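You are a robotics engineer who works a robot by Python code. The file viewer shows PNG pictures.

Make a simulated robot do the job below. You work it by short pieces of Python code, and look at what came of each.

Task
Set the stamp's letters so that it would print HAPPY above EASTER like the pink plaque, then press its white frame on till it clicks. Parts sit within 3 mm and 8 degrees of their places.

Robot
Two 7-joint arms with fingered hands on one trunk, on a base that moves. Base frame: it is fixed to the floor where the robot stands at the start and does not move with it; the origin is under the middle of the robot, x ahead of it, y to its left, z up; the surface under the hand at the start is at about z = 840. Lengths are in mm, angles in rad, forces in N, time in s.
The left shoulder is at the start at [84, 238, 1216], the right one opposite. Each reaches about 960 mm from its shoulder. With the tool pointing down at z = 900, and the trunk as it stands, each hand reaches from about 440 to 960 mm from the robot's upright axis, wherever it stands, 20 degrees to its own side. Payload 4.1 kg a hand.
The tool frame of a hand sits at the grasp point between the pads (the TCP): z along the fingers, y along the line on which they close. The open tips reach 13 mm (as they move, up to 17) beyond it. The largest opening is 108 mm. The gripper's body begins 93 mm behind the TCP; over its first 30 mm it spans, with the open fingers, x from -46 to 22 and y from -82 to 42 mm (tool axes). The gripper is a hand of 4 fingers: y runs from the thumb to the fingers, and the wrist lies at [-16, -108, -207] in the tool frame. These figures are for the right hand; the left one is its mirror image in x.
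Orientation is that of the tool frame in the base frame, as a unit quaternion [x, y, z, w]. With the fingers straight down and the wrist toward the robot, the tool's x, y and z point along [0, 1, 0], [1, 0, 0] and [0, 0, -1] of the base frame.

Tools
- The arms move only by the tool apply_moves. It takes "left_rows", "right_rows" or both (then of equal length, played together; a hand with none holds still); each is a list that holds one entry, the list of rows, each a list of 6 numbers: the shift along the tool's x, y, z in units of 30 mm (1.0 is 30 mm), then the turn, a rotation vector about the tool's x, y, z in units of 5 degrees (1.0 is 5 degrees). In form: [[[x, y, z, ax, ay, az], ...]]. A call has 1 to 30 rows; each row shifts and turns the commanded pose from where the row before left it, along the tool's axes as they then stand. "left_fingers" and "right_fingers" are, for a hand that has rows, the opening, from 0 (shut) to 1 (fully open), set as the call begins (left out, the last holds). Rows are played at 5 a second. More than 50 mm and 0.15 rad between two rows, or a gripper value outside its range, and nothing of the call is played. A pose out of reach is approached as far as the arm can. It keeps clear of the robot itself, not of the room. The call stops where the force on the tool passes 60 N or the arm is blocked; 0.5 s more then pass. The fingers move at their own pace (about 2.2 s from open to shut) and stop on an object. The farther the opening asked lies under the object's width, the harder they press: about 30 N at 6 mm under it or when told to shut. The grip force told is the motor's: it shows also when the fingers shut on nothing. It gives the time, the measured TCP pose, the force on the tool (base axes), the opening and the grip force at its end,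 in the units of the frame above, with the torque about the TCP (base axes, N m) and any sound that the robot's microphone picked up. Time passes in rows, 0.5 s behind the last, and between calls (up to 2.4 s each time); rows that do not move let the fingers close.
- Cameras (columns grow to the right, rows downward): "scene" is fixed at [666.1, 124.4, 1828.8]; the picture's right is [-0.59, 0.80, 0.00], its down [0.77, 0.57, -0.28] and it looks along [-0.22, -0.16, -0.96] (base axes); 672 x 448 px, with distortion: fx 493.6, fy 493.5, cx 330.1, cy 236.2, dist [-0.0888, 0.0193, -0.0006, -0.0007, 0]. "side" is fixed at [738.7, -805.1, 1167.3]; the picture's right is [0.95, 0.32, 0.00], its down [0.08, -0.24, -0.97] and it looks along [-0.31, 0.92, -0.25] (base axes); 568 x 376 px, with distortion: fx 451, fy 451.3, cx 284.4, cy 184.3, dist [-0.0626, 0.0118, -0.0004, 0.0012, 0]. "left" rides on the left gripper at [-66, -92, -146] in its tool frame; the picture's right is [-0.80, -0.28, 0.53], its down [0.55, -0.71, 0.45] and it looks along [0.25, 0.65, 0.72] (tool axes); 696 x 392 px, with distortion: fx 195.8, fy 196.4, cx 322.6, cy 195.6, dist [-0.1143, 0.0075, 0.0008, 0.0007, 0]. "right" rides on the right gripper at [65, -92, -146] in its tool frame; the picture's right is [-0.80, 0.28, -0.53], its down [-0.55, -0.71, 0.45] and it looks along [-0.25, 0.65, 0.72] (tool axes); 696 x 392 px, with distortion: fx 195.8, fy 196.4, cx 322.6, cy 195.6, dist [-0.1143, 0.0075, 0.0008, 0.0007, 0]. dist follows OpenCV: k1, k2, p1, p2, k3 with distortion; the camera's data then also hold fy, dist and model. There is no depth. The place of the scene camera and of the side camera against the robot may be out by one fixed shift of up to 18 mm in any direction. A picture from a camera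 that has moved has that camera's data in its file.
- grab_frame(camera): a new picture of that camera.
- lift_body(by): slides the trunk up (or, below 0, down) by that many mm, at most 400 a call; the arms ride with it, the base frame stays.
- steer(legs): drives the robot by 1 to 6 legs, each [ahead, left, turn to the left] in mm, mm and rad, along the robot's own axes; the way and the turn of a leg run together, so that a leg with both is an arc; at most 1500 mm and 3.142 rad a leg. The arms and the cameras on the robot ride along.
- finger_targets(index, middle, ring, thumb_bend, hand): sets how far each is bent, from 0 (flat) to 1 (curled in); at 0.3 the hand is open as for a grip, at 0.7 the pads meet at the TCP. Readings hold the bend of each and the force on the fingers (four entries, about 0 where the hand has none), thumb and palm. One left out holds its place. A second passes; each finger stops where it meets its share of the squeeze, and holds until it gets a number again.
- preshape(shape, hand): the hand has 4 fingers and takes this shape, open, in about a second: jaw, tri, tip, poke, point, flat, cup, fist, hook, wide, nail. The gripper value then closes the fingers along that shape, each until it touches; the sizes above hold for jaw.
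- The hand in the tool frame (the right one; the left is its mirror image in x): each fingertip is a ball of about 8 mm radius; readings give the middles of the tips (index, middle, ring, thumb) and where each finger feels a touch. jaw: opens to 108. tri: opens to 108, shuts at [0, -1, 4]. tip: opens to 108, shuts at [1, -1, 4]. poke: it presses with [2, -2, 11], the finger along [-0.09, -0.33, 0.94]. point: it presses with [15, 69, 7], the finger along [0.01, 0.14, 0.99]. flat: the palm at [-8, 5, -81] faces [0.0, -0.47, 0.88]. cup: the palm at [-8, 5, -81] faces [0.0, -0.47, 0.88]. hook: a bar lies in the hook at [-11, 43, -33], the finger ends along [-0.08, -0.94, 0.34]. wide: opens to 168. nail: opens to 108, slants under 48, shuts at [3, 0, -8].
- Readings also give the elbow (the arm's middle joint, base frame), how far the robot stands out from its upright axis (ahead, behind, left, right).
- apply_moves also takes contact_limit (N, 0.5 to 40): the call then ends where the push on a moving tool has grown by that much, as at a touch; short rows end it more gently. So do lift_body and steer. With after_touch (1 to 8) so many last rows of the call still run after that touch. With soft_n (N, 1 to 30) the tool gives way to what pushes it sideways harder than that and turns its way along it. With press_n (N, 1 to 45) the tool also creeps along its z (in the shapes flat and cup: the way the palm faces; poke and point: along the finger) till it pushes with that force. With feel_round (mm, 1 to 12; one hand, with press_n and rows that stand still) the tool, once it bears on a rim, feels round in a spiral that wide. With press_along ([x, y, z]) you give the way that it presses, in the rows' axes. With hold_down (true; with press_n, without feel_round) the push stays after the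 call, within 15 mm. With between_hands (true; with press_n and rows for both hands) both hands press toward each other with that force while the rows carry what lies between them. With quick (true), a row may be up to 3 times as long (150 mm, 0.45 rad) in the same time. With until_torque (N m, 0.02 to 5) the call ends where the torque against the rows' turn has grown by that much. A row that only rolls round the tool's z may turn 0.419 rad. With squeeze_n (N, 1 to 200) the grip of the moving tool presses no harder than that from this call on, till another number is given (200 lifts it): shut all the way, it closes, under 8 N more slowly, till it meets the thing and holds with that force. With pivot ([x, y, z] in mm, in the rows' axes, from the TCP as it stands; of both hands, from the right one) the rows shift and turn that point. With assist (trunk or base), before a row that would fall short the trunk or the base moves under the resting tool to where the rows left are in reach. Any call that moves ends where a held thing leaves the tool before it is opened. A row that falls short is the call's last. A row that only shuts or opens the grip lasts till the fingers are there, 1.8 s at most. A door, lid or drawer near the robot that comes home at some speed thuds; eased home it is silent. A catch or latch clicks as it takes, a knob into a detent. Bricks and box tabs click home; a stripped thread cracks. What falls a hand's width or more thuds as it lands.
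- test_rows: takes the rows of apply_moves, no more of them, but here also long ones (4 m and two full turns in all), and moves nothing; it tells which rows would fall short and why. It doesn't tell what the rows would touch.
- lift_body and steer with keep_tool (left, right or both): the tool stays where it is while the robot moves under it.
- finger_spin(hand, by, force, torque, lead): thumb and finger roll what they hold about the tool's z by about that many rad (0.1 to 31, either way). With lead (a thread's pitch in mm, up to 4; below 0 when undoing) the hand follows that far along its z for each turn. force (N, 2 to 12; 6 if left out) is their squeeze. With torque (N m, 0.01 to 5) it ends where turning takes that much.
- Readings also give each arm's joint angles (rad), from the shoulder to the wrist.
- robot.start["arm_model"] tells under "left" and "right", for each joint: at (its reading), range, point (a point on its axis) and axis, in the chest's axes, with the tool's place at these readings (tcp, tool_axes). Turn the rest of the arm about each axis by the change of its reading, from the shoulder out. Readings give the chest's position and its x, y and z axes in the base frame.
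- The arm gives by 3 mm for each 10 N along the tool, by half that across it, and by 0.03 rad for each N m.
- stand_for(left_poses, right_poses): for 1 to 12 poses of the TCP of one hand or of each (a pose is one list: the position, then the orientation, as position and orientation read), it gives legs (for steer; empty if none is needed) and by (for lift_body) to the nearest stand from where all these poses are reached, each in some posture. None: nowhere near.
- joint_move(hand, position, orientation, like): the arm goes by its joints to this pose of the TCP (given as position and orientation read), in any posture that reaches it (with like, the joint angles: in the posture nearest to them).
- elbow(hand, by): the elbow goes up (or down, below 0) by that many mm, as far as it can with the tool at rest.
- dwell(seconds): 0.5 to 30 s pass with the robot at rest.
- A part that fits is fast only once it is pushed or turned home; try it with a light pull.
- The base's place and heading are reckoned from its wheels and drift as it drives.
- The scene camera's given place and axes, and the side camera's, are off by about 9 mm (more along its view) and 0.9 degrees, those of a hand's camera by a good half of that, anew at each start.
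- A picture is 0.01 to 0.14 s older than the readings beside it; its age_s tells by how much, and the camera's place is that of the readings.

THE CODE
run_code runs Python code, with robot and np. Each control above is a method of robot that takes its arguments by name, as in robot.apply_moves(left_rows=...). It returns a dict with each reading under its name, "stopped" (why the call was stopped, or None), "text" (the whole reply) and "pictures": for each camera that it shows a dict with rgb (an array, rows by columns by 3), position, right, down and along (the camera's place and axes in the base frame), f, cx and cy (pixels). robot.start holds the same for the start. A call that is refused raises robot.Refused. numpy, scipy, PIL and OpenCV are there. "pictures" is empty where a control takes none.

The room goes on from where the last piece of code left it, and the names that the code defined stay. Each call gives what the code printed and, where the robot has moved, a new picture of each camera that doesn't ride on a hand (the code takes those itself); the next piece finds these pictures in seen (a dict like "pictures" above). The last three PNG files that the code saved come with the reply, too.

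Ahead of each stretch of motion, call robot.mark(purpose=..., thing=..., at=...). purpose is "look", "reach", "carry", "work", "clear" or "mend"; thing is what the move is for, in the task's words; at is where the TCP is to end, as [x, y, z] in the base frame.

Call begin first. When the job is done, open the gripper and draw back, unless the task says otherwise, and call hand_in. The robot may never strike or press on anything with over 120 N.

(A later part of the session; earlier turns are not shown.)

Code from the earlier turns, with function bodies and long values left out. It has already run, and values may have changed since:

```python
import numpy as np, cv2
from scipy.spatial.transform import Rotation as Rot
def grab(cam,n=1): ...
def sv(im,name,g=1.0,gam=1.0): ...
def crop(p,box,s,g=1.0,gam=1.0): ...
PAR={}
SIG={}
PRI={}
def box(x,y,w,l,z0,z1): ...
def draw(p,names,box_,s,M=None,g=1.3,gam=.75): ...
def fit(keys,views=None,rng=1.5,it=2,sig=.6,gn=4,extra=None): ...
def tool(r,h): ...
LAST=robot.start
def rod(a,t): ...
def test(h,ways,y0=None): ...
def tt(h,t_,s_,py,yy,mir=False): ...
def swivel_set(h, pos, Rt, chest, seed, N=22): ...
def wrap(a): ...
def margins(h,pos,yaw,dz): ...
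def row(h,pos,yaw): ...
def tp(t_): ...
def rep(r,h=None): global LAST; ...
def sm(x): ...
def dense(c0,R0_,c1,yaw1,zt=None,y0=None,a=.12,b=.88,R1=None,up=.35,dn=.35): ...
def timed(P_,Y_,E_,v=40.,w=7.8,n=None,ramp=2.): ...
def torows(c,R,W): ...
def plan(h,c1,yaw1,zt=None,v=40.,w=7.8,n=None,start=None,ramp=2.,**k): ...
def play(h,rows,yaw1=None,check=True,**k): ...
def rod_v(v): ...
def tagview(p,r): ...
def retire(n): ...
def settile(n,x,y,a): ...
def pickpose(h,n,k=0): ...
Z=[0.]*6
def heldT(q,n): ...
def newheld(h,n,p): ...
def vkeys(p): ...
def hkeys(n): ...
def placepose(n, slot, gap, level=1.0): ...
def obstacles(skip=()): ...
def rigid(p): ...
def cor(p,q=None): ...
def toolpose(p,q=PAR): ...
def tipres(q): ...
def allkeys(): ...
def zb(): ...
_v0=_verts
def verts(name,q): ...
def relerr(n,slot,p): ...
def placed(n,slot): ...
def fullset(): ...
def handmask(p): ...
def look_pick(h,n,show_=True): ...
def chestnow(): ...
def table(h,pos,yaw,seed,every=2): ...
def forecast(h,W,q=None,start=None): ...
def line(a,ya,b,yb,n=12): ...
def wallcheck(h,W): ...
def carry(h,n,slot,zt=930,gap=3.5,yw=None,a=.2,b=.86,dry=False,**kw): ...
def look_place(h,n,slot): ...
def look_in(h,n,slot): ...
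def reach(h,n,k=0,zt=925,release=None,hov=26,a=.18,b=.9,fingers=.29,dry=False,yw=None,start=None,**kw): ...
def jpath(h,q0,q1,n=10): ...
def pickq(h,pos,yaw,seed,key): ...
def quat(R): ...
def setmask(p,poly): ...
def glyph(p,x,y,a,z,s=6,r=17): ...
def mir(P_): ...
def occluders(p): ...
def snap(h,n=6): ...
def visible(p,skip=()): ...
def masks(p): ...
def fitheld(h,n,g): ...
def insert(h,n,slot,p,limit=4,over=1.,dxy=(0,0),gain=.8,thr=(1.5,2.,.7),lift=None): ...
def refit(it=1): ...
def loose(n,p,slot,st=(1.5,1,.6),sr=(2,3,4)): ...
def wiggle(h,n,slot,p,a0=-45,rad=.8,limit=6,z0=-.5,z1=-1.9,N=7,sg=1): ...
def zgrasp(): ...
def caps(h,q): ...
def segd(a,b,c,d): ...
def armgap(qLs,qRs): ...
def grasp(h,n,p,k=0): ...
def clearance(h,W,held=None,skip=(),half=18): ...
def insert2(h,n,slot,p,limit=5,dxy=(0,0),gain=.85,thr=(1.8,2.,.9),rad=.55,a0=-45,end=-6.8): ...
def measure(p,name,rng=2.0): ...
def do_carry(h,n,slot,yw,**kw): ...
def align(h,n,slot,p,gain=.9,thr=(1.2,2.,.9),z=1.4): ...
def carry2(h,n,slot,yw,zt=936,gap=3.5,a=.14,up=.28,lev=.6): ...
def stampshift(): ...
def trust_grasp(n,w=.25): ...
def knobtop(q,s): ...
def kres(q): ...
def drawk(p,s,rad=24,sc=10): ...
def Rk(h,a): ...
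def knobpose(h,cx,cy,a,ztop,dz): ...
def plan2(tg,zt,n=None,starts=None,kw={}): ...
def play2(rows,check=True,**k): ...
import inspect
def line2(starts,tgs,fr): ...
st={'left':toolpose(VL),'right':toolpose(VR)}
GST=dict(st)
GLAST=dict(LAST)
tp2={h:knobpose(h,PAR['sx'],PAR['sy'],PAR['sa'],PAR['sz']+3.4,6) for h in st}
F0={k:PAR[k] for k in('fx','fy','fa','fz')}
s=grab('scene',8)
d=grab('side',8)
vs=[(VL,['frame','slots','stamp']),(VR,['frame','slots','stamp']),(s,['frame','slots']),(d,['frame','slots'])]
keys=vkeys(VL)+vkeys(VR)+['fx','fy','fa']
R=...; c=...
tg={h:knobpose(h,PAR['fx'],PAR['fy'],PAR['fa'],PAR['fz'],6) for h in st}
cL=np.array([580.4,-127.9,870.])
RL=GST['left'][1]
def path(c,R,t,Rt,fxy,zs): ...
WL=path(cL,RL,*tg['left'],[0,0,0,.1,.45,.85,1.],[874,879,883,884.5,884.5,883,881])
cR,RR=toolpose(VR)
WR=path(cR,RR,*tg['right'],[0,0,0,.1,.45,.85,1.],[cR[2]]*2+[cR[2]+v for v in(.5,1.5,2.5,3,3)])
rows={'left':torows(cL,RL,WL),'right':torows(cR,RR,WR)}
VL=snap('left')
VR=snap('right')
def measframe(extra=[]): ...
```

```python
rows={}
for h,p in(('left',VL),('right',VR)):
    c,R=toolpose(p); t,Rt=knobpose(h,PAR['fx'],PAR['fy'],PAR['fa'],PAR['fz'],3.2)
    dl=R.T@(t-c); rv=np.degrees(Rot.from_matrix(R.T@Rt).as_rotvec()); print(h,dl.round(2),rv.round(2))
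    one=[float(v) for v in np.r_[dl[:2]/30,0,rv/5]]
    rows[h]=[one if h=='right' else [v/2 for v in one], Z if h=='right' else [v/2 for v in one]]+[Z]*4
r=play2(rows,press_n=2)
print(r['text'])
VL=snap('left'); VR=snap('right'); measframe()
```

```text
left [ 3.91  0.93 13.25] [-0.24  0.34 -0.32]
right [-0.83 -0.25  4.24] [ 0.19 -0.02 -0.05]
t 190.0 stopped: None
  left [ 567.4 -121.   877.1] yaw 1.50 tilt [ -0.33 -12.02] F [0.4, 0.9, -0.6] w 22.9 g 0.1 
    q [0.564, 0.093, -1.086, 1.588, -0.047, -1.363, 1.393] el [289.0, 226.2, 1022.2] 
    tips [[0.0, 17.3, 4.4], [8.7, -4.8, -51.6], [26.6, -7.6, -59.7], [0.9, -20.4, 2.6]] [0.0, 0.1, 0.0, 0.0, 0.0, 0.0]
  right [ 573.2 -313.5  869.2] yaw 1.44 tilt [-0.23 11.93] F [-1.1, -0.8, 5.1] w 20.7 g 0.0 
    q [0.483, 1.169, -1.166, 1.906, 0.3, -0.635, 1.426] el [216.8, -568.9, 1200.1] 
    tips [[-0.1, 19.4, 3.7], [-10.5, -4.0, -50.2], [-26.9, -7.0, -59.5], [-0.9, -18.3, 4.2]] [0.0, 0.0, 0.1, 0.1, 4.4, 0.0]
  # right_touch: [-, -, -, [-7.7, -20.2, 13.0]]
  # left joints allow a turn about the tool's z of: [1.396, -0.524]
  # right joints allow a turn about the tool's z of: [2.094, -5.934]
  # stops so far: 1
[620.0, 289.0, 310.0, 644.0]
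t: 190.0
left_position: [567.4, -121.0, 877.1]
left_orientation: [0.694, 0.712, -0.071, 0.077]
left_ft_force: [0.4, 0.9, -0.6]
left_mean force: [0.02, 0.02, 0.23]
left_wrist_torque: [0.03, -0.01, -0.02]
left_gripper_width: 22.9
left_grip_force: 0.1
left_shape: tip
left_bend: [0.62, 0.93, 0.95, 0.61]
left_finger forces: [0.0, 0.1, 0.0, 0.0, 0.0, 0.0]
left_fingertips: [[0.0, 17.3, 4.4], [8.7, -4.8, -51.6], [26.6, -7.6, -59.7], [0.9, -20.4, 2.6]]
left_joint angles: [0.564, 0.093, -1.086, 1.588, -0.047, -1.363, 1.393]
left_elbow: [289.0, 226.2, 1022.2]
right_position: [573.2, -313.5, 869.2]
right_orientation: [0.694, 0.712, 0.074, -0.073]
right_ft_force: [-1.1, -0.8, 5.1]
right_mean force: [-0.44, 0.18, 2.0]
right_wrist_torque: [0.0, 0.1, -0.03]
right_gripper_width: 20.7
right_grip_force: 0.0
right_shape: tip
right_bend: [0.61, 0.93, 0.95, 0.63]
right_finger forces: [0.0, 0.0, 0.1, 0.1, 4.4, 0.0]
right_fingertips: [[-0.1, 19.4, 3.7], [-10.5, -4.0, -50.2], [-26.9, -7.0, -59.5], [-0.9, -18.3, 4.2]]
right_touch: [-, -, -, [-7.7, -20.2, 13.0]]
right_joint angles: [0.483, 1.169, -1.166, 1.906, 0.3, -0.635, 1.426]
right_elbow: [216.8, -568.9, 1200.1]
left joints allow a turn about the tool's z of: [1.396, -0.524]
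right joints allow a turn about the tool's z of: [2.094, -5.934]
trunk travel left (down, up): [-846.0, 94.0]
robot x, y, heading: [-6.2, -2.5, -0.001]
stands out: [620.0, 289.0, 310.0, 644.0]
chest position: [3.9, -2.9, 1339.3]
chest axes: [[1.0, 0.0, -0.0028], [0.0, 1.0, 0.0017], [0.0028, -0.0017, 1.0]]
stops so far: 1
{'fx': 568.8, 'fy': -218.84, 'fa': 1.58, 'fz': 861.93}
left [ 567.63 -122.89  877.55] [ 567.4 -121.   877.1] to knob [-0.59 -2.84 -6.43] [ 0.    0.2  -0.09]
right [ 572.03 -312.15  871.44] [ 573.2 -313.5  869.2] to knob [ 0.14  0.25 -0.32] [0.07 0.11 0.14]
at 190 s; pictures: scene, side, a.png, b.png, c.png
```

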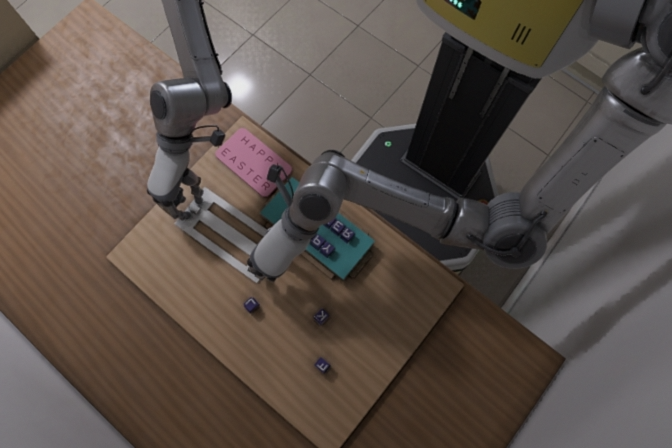

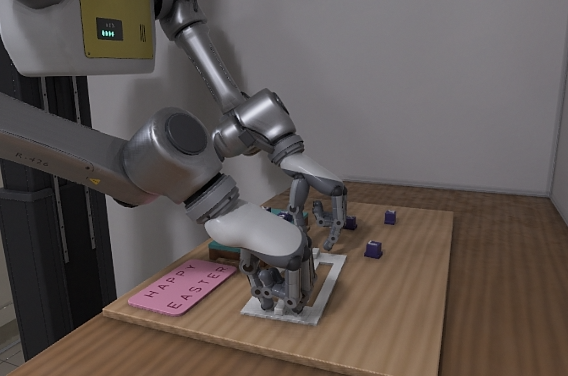

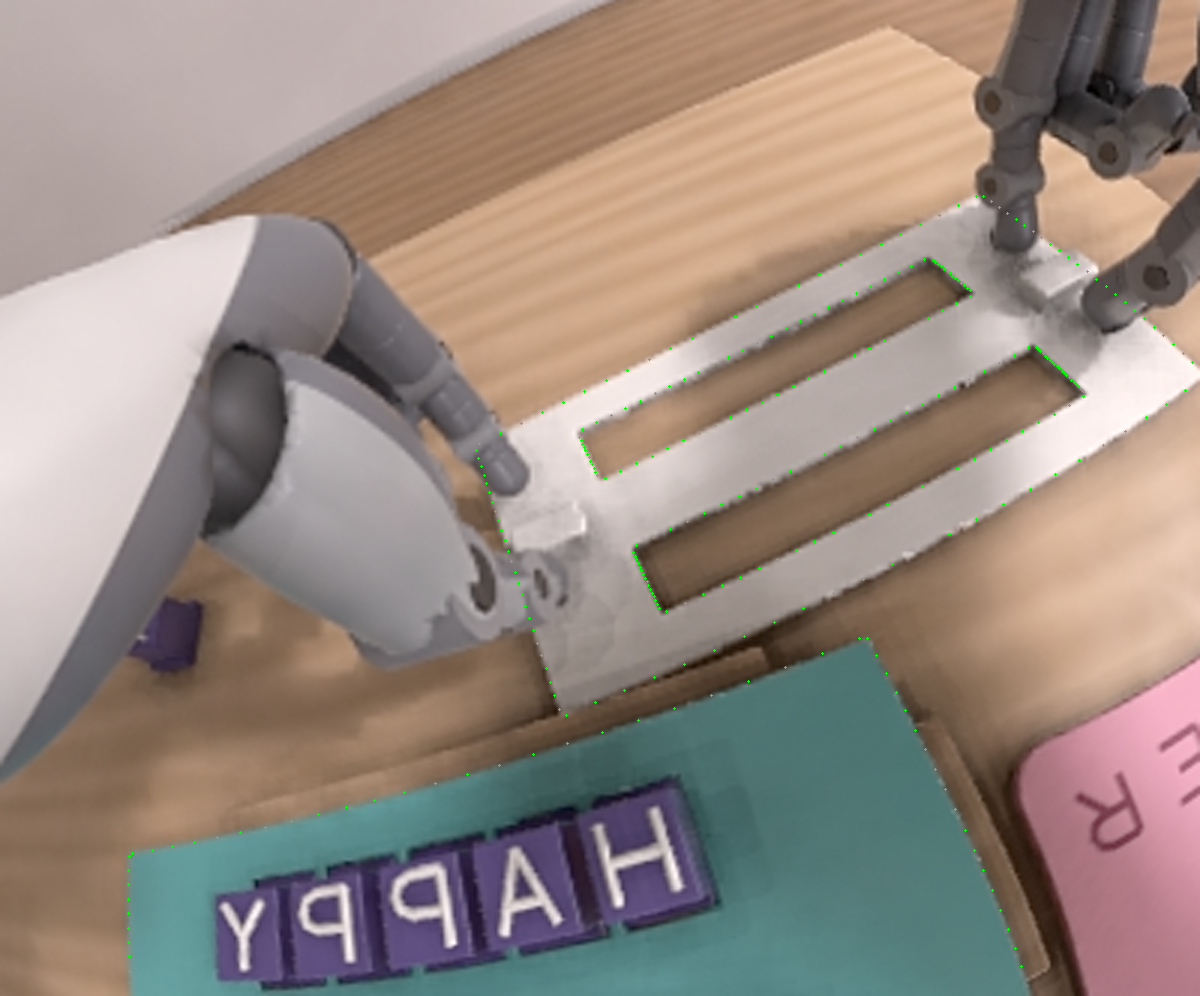

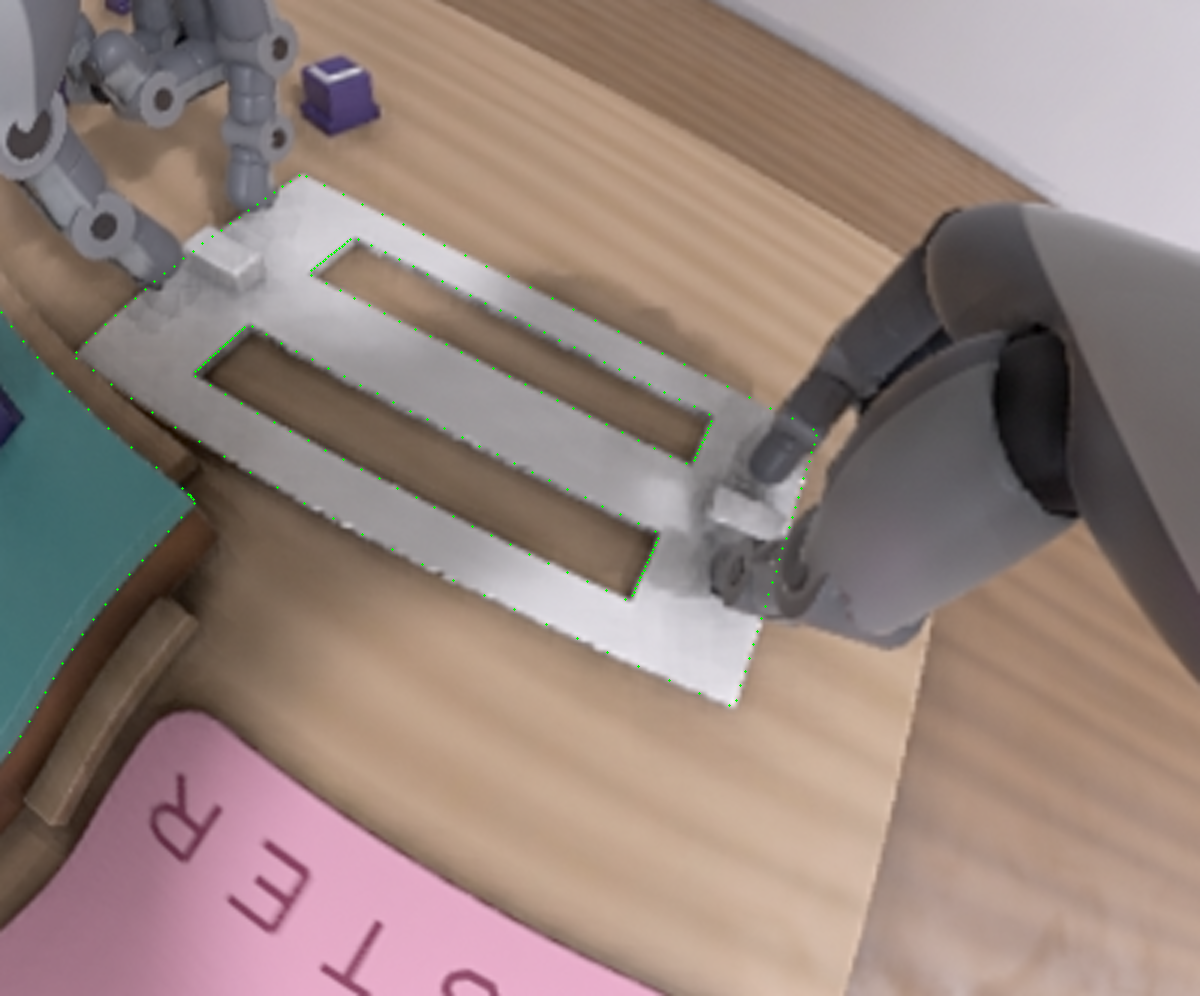

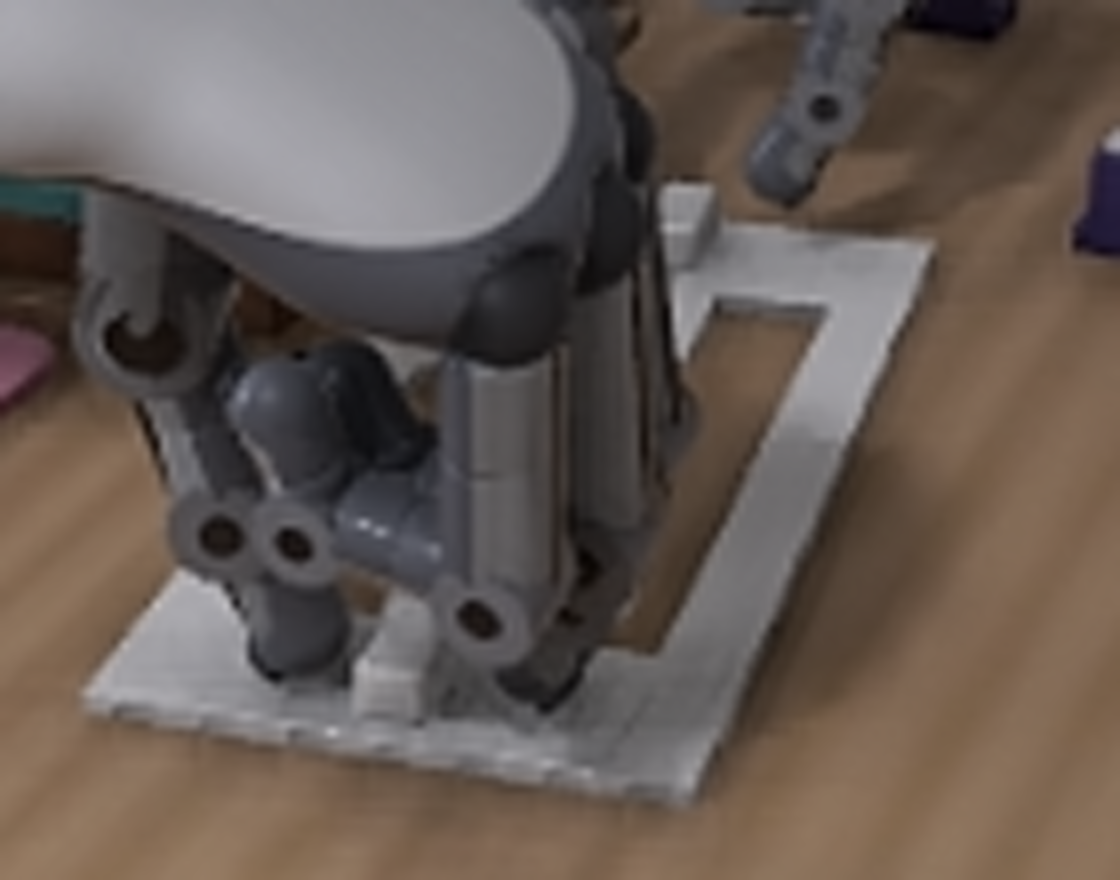

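```python
c,R=toolpose(VL); t,Rt=knobpose('left',PAR['fx'],PAR['fy'],PAR['fa'],PAR['fz'],3.)
W=path(c,R,t,Rt,[.5,.9,1,1,1,1,1],[875.,872.5,871.,870.2,869.4,868.6,867.8])
r=rep(robot.apply_moves(left_rows=[torows(c,R,W)],contact_limit=1.5))
VL=snap('left'); VR=snap('right'); measframe()
```

```text
t 191.9 stopped: stopped in row 7 (left hand): the force on the tool changed by as much as was asked; the commanded pose now lies on the row's line, as far along as the tool got
  left [ 566.9 -124.8  869.7] yaw 1.50 tilt [ -0.33 -12.02] F [-0.1, 0.5, 0.1] w 23.2 g 0.1 
    q [0.559, 0.084, -1.091, 1.562, -0.058, -1.344, 1.4] el [289.0, 223.3, 1020.6] 
    tips [[0.0, 17.3, 4.4], [8.7, -4.8, -51.6], [26.6, -7.6, -59.7], [1.4, -19.0, 2.8]] [0.1, 0.0, 0.0, 0.0, 0.2, 0.0]
  right [ 573.2 -313.4  869.5] yaw 1.38 tilt [-0.06 11.93] F [2.0, 0.5, 2.9] w 21.2 g 0.1 
    q [0.485, 1.168, -1.166, 1.904, 0.302, -0.634, 1.424] el [216.0, -568.8, 1198.8] 
    tips [[-0.3, 18.7, 4.6], [-8.8, -4.3, -50.9], [-26.9, -7.0, -59.5], [-1.2, -19.7, 3.6]] [0.1, 0.0, 0.0, 0.1, 3.4, 0.1]
  # right_touch: [-, -, -, [-7.1, -22.0, 11.7]]
  # left joints allow a turn about the tool's z of: [1.396, -0.524]
  # stops so far: 1
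  # stopped in row 7 (left hand): the force on the tool changed by as much as was asked; the commanded pose now lies on the row's line, as far along as the tool got
{'fx': 568.15, 'fy': -218.54, 'fa': 1.08, 'fz': 861.93}
left [ 567.12 -126.13  869.24] [ 566.9 -124.8  869.7] to knob [0.08 0.7  1.88] [-0.02  0.21 -0.61]
right [ 572.86 -311.66  870.9 ] [ 573.2 -313.4  869.5] to knob [-2.17  0.03  0.22] [ 0.01  0.02 -0.39]
at 192 s; pictures: scene, side, a.png, b.png, c.png
```

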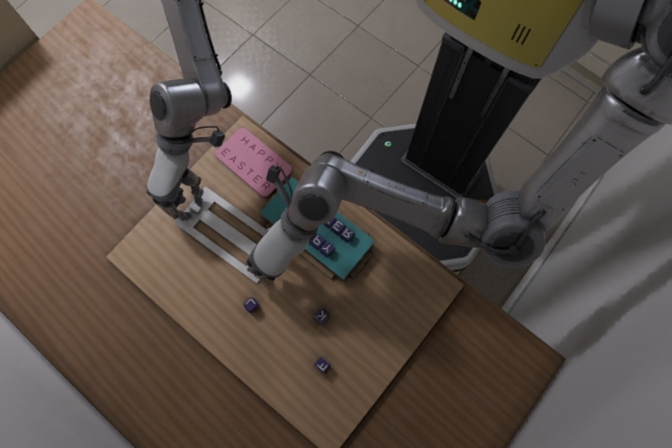

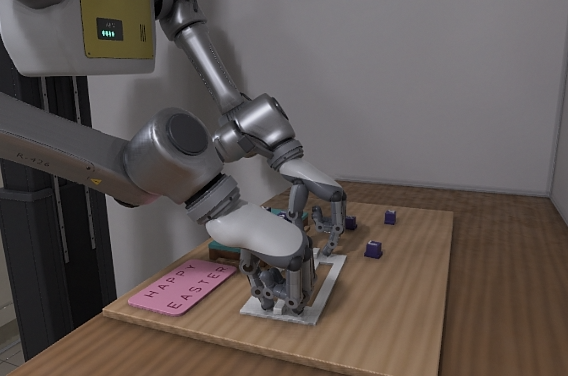

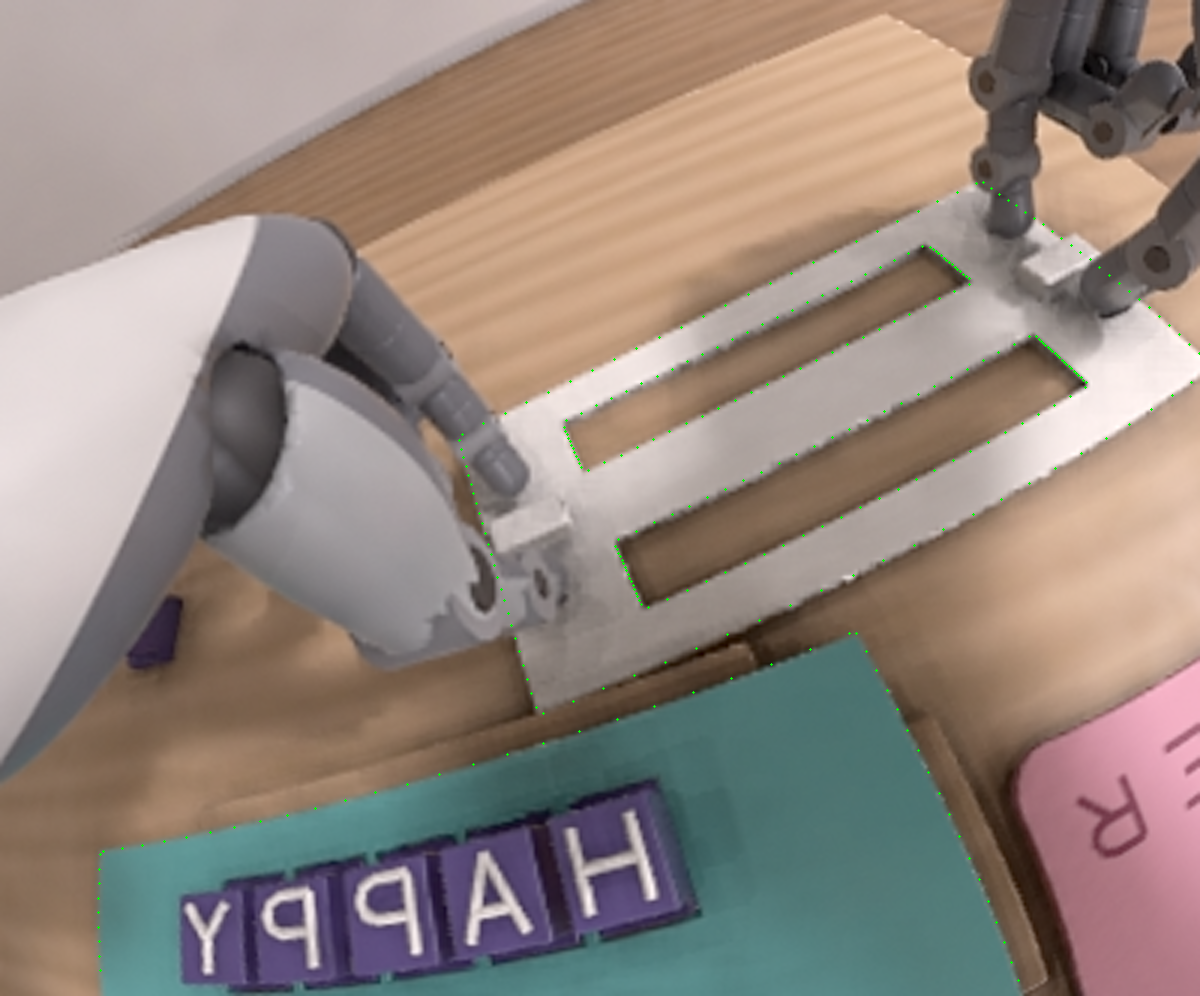

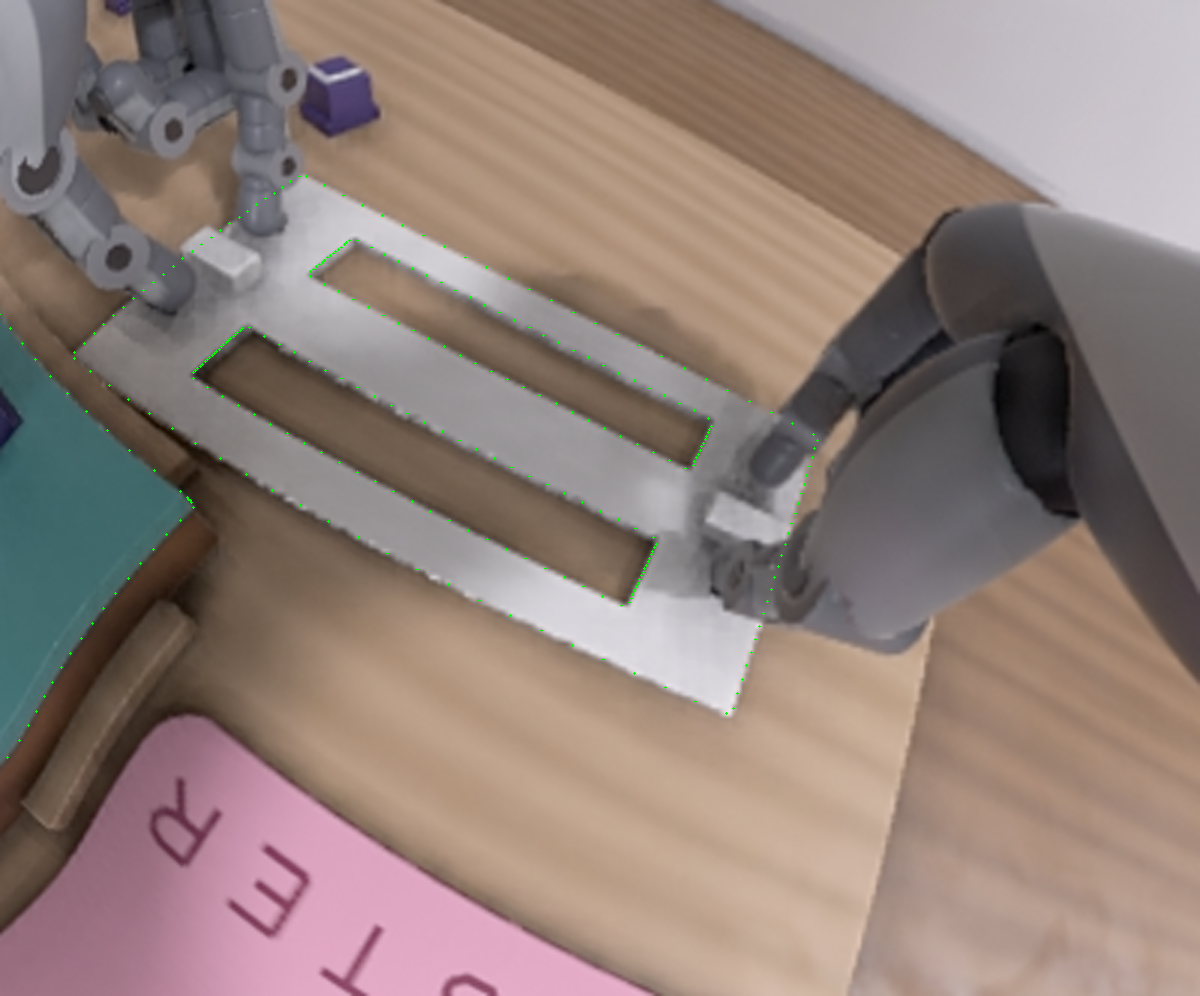

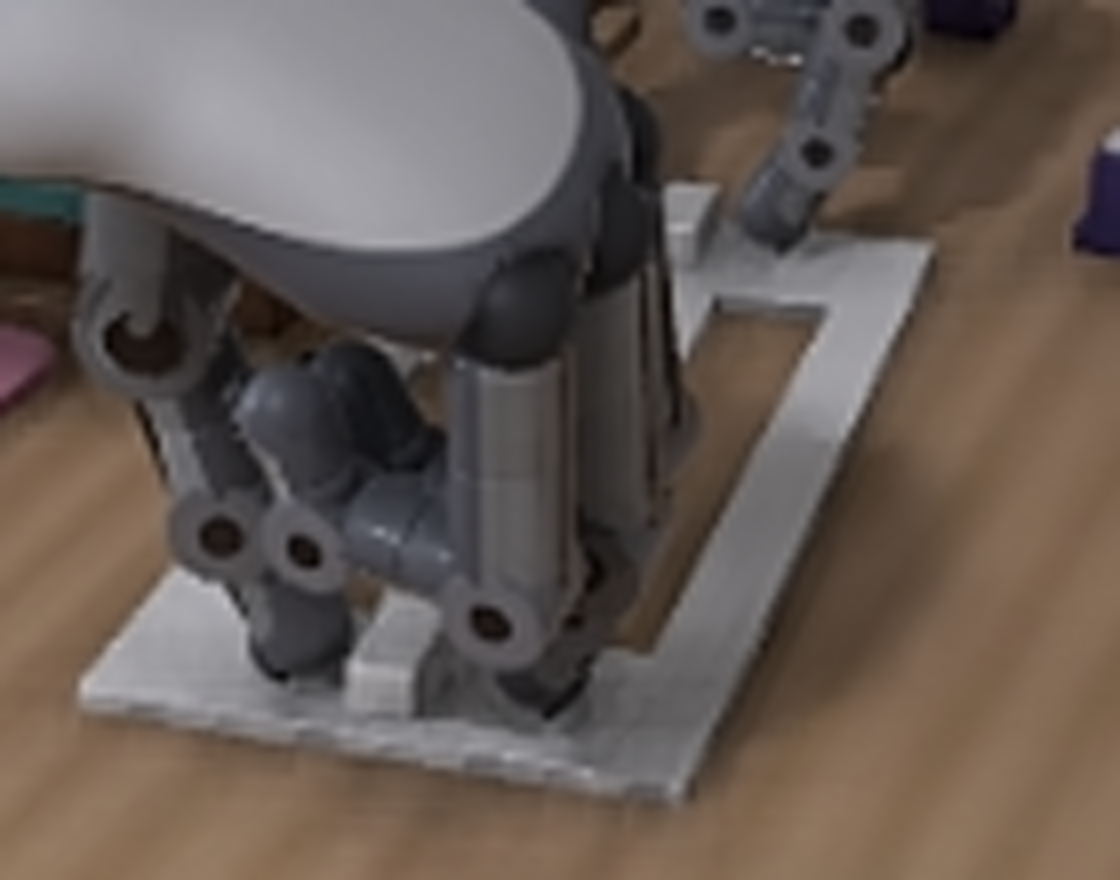

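```python
c,R=toolpose(VL); rl=torows(c,R,[(c+[0,0,-.8],R)])
r=rep(robot.apply_moves(left_rows=[rl+[Z]*3],right_rows=[[Z]*4],left_fingers=0,right_fingers=0,squeeze_n=14))
print([l for l in r['text'].split('\n') if 'mean' in l or 'sound' in l])
VL=snap('left'); VR=snap('right'); measframe()
```

```text
t 194.3 stopped: None
  left [ 566.6 -124.8  869.6] yaw 1.65 tilt [ -0.23 -11.94] F [-0.7, -0.3, 1.3] w 7.7 g 6.0 
    q [0.559, 0.082, -1.091, 1.562, -0.056, -1.347, 1.4] el [289.0, 223.3, 1020.6] 
    tips [[-0.9, 10.5, 3.6], [8.8, -3.2, -63.2], [27.4, -5.2, -70.7], [0.2, -12.9, 3.1]] [6.0, 0.1, 0.0, 0.0, 6.6, 0.0]
  right [ 573.9 -314.6  868.2] yaw 1.22 tilt [-0.05 11.93] F [-0.6, -1.2, 3.4] w 3.3 g 13.4 
    q [0.483, 1.168, -1.166, 1.904, 0.3, -0.637, 1.428] el [215.0, -569.0, 1199.3] 
    tips [[2.7, 9.5, 4.5], [-8.9, -2.2, -62.4], [-27.0, -4.8, -71.1], [0.0, -13.9, 3.2]] [15.0, 0.0, 0.0, 0.1, 16.4, 0.0]
  # left_touch: [[-0.8, 6.7, 4.2], -, -, [0.6, -6.1, 4.1]]
  # right_touch: [[3.3, 3.4, 5.3], -, -, [0.6, -9.3, 5.3]]
  # left joints allow a turn about the tool's z of: [1.396, -0.524]
  # right joints allow a turn about the tool's z of: [2.094, -5.934]
  # stops so far: 1
['left_mean force: [0.21, 0.66, 0.83]', 'right_mean force: [-0.54, -1.47, 3.49]']
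{'fx': 568.53, 'fy': -218.33, 'fa': 1.42, 'fz': 861.93}
left [ 566.72 -126.17  869.11] [ 566.6 -124.8  869.6] to knob [0.31 0.95 2.01] [-0.09  0.08 -0.31]
right [ 572.17 -312.61  870.83] [ 573.9 -314.6  868.2] to knob [-0.53  1.21  0.29] [0.03 0.03 0.12]
at 194 s; pictures: scene, side, a.png, b.png, c.png
```

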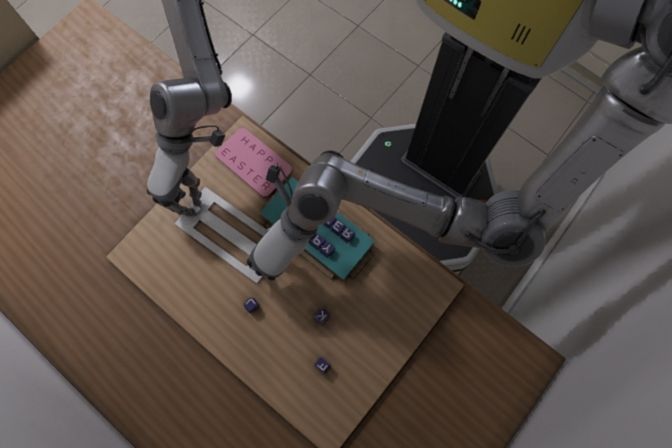

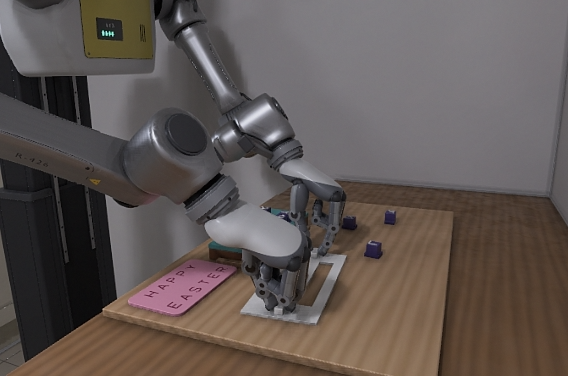

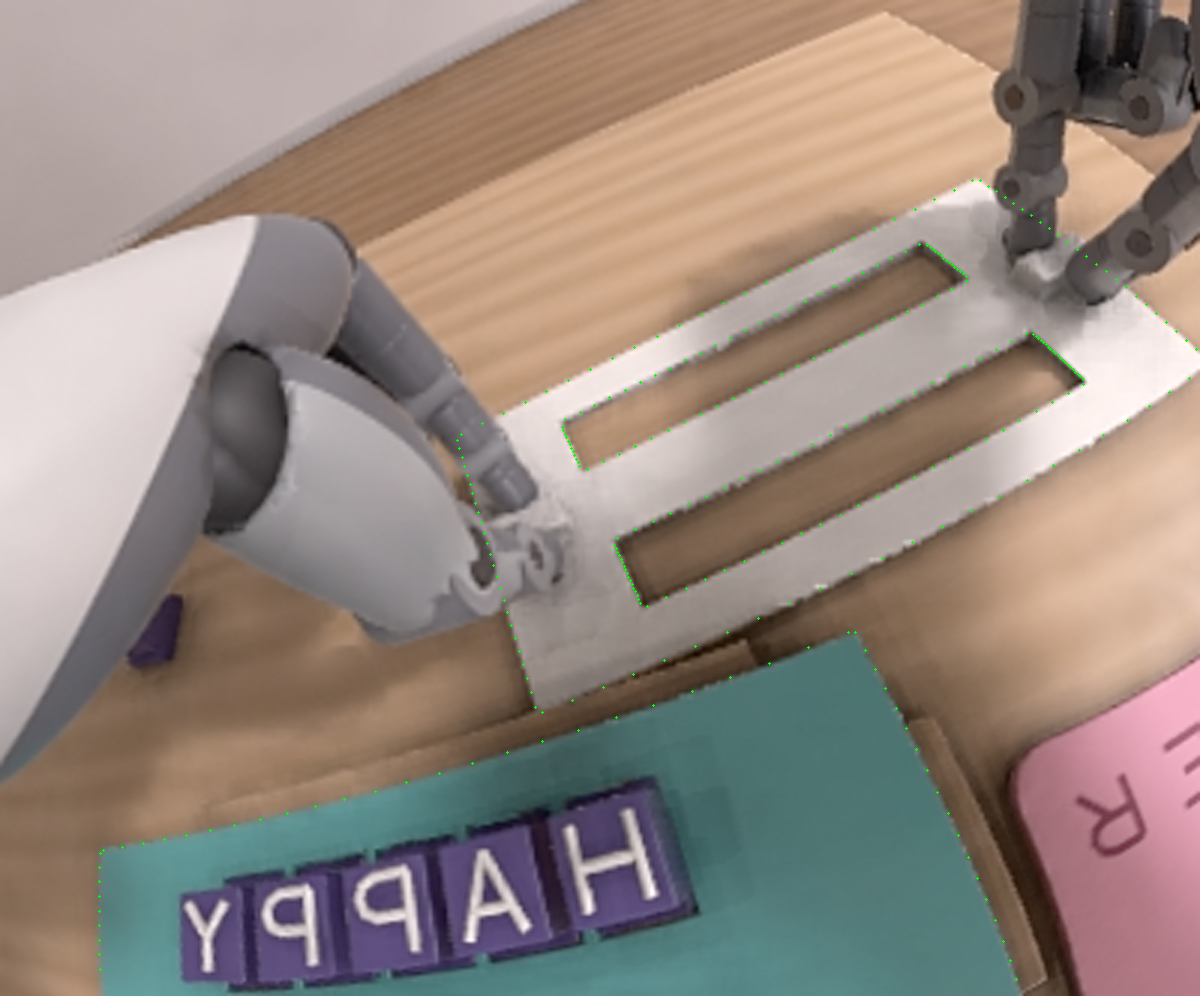

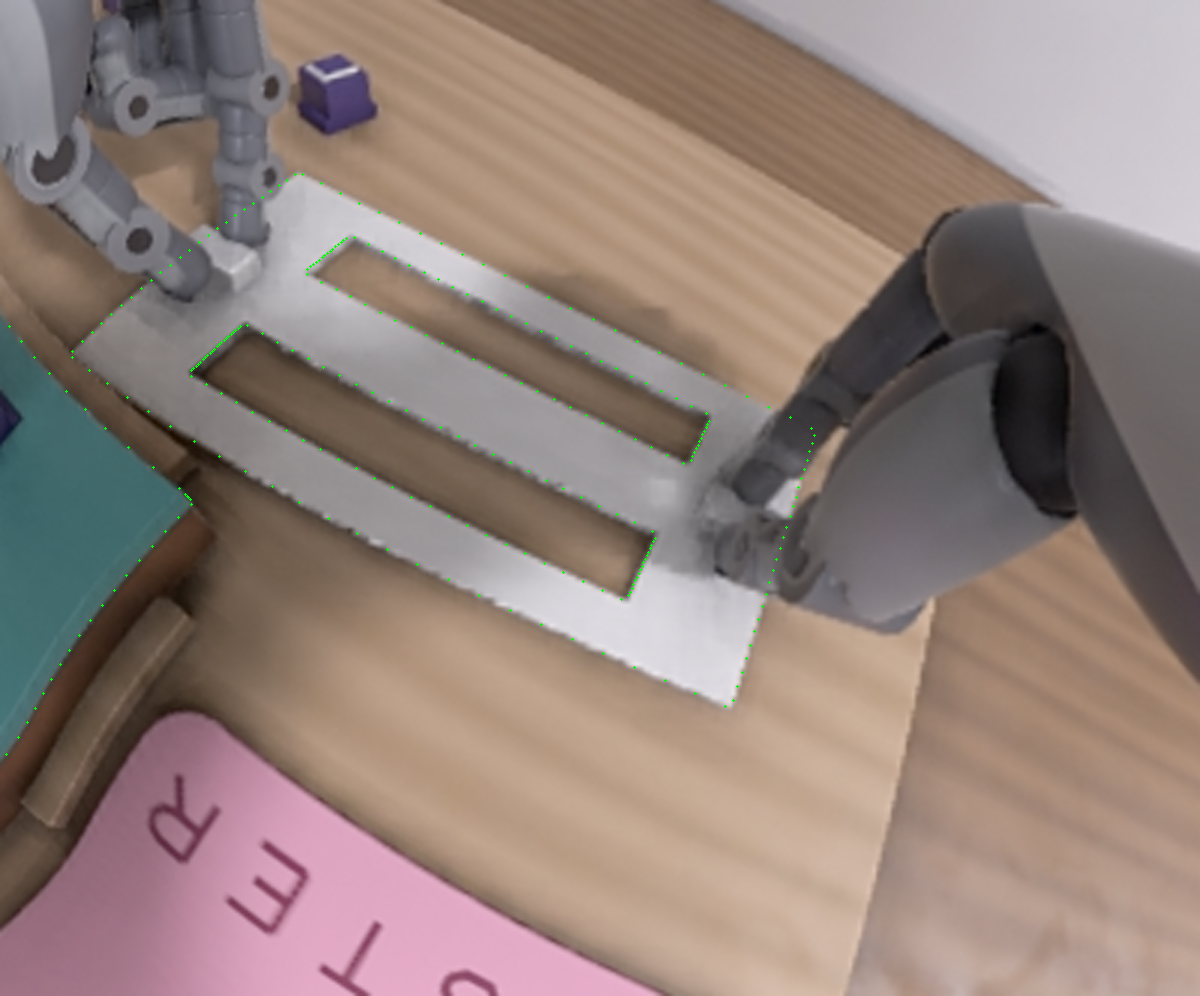

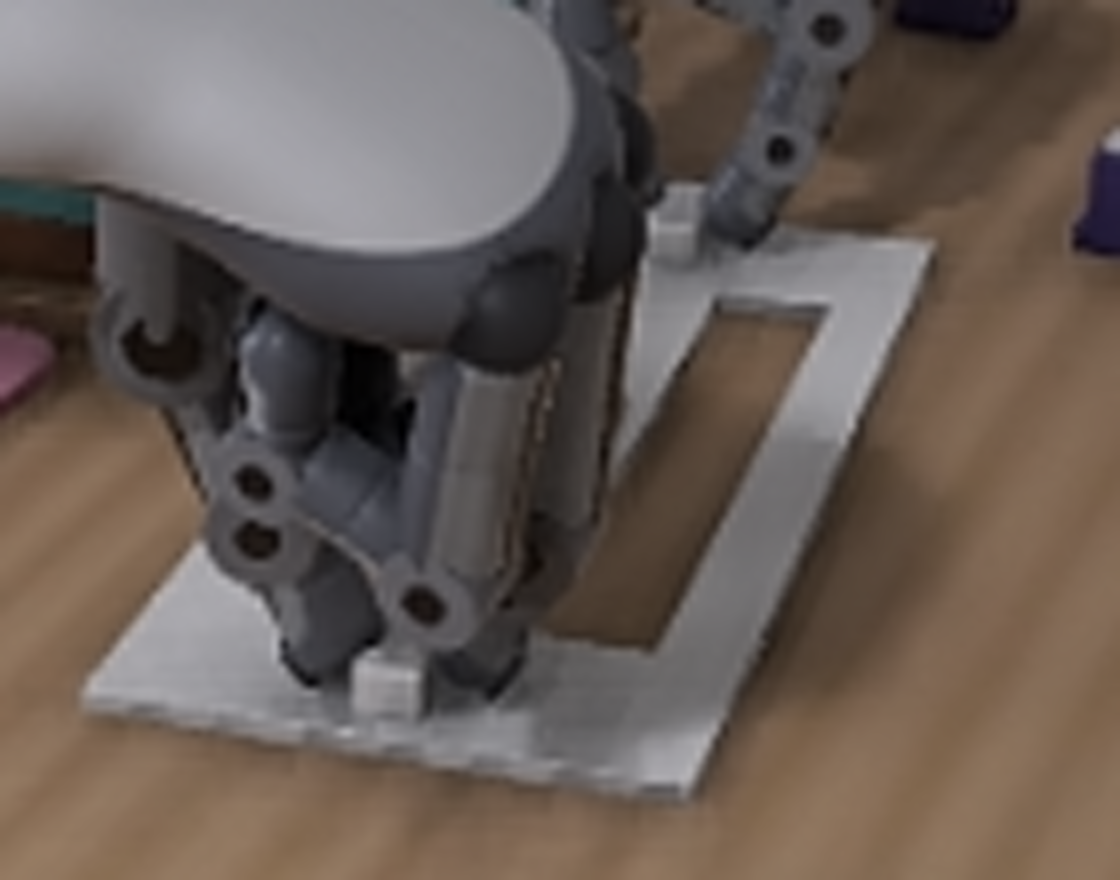

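```python
st={'left':toolpose(VL),'right':toolpose(VR)}; GST=dict(st); GLAST=dict(LAST); GF={k:PAR[k] for k in F0}
tgl={'left':(st['left'][0]+[0,0,12.4],st['left'][1]),'right':(st['right'][0]+[0,0,13.2],st['right'][1])}
rows,W=line2(st,tgl,[.1,.28,.6,1.])
robot.mark(purpose='carry',thing='white frame',at=[float(v) for v in tp2['left'][0]])
r=play2(rows)
VL=snap('left'); VR=snap('right')
d=grab('side',6); sv(crop(d,np.array([230,215,370,325]),8),'c.png')
```

```text
t 195.6 stopped: None
  left [ 568.1 -125.1  881.3] yaw 1.65 tilt [ -0.23 -11.94] F [0.0, 1.8, 0.0] w 7.2 g 10.3 
    q [0.565, 0.082, -1.079, 1.59, -0.049, -1.377, 1.388] el [291.1, 222.6, 1021.0] 
    tips [[-0.9, 10.5, 3.6], [9.4, -2.1, -63.7], [27.2, -4.2, -71.1], [-0.1, -11.6, 3.0]] [7.3, 0.0, 0.0, 0.0, 7.8, 0.0]
  right [ 571.5 -315.5  882.5] yaw 1.20 tilt [-0.21 11.93] F [-0.3, -2.2, -0.8] w 3.1 g 14.2 
    q [0.492, 1.19, -1.161, 1.937, 0.318, -0.653, 1.428] el [216.6, -573.4, 1210.4] 
    tips [[2.7, 9.5, 4.5], [-8.6, -2.4, -64.1], [-27.0, -4.8, -71.1], [0.5, -13.1, 3.1]] [14.6, 0.0, 0.1, 0.1, 13.7, 0.0]
  # left_touch: [[-0.9, 5.6, 4.9], -, -, [0.4, -5.9, 3.8]]
  # right_touch: [[3.3, 3.8, 5.4], -, -, [0.1, -8.1, 4.5]]
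  # left joints allow a turn about the tool's z of: [1.396, -0.524]
  # right joints allow a turn about the tool's z of: [2.094, -5.934]
  # stops so far: 1
[619.0, 289.0, 308.0, 647.0]
at 196 s; pictures: scene, side, c.png
```

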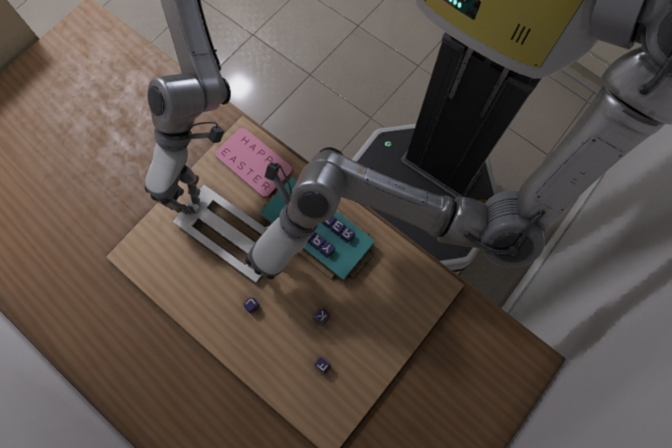

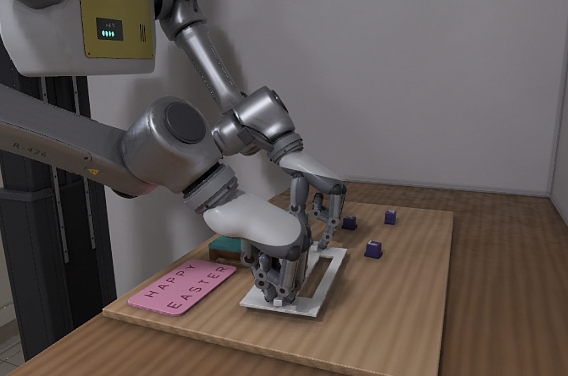

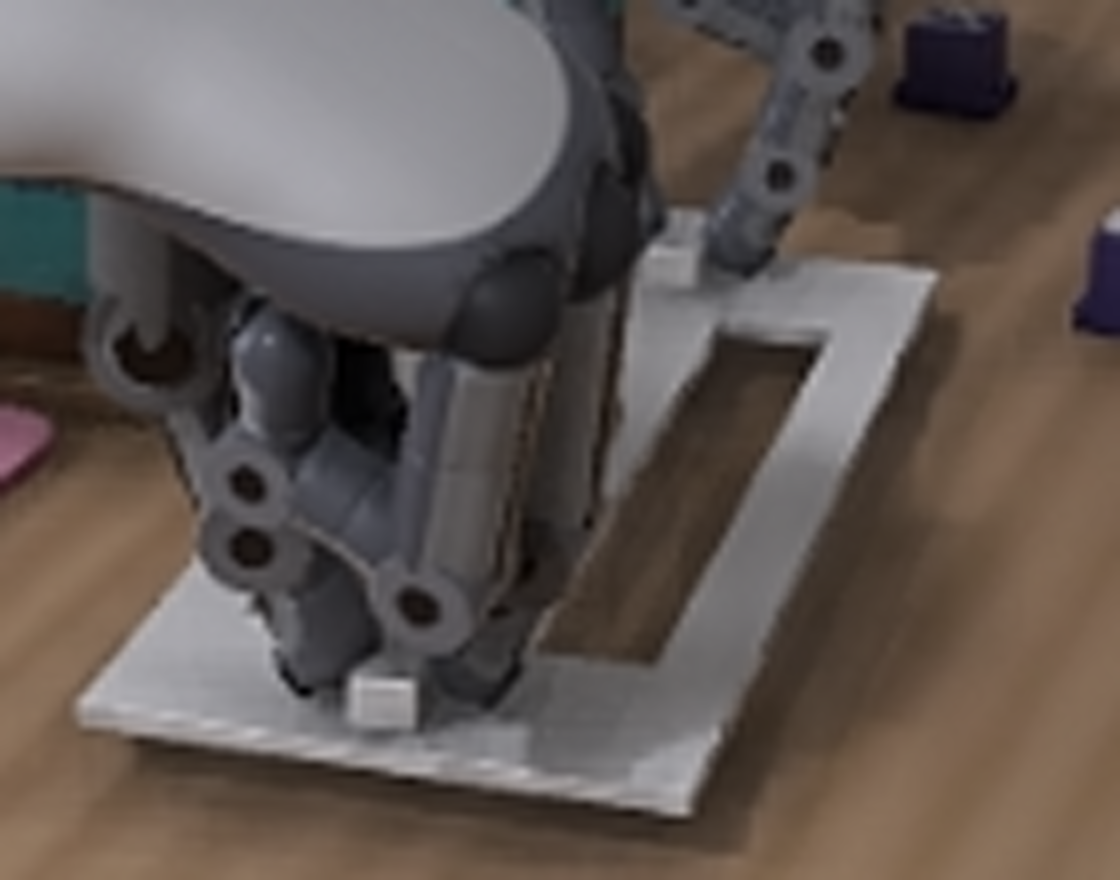

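```python
_v00=_v0
for k in('frx','fry'): PAR[k]=0.; PRI[k]=0.; SIG[k]=3.
def frameT(q=PAR):
    R=rod(np.array([0,0,1.]),np.radians(q['fa']))@rod(np.array([1.,0,0]),np.radians(q['frx']))@rod(np.array([0,1.,0]),np.radians(q['fry']))
    return np.array([q['fx'],q['fy'],q['fz']]),R
def _v0(name,q):
    if name=='frame': P_=box(0,0,q['fW'],q['fL'],-q['ft'],0)
    elif name=='slots': P_=np.r_[box(q['gr'],0,q['gw'],q['gl'],-q['ft'],0),box(-q['gr'],0,q['gw'],q['gl'],-q['ft'],0)]
    else: return _v00(name,q)
    c,R=frameT(q); return c+np.asarray(P_)@R.T
FK=['fx','fy','fz','fa','frx','fry']
def heldframe(rng=4,fixed=True,names=['frame','slots','stamp'],pics=True):
    global SC,SD
    for p in (VL,VR): p['full']=fullset()
    SC=grab('scene',8); SD=grab('side',8)
    for k in FK[:4]: PRI[k]=PAR[k]
    vs=[(VL,names),(VR,names)]+([(SC,['frame','slots']),(SD,['frame','slots'])] if fixed else [])
    keys=vkeys(VL)+vkeys(VR)+FK
    fit(keys,vs,rng=rng,it=2); M,sd=fit(keys,vs,rng=1.5,it=3)
    print({k:(round(PAR[k],2),round(float(sd[k]),2)) for k in FK})
    cf,Rf=frameT()
    for h,p in(('left',VL),('right',VR)):
        c,R=toolpose(p); print(h,c.round(2),tool(LAST,h)[0],'in frame',(Rf.T@(c-cf)).round(2))
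    if pics:
        sv(draw(VL,names,np.array([150,60,600,392]),3),'a.png')
        sv(draw(VR,names,np.array([50,60,500,392]),3),'b.png')
PAR['fz']+=12.5
heldframe()
sv(draw(SD,['frame','slots'],np.array([220,215,370,325]),7),'c.png')
print('at grasp',[(h,(rod(np.array([0,0,1.]),np.radians(GF['fa'])).T@(GST[h][0]-[GF['fx'],GF['fy'],GF['fz']])).round(2)) for h in GST])
```

```text
{'fx': (568.64, 0.07), 'fy': (-218.28, 0.11), 'fz': (873.57, 0.14), 'fa': (1.19, 0.05), 'frx': (-0.08, 0.09), 'fry': (-0.45, 0.14)}
left [ 567.18 -126.2   880.94] [ 568.1 -125.1  881.3] in frame [ 0.51 92.09  7.5 ]
right [ 571.52 -312.76  883.16] [ 571.5 -315.5  882.5] in frame [  1.   -94.53   9.46]
at grasp [('left', array([ 0.47, 92.17,  7.18])), ('right', array([  1.3 , -94.34,   8.89]))]
at 196 s; pictures: a.png, b.png, c.png
```

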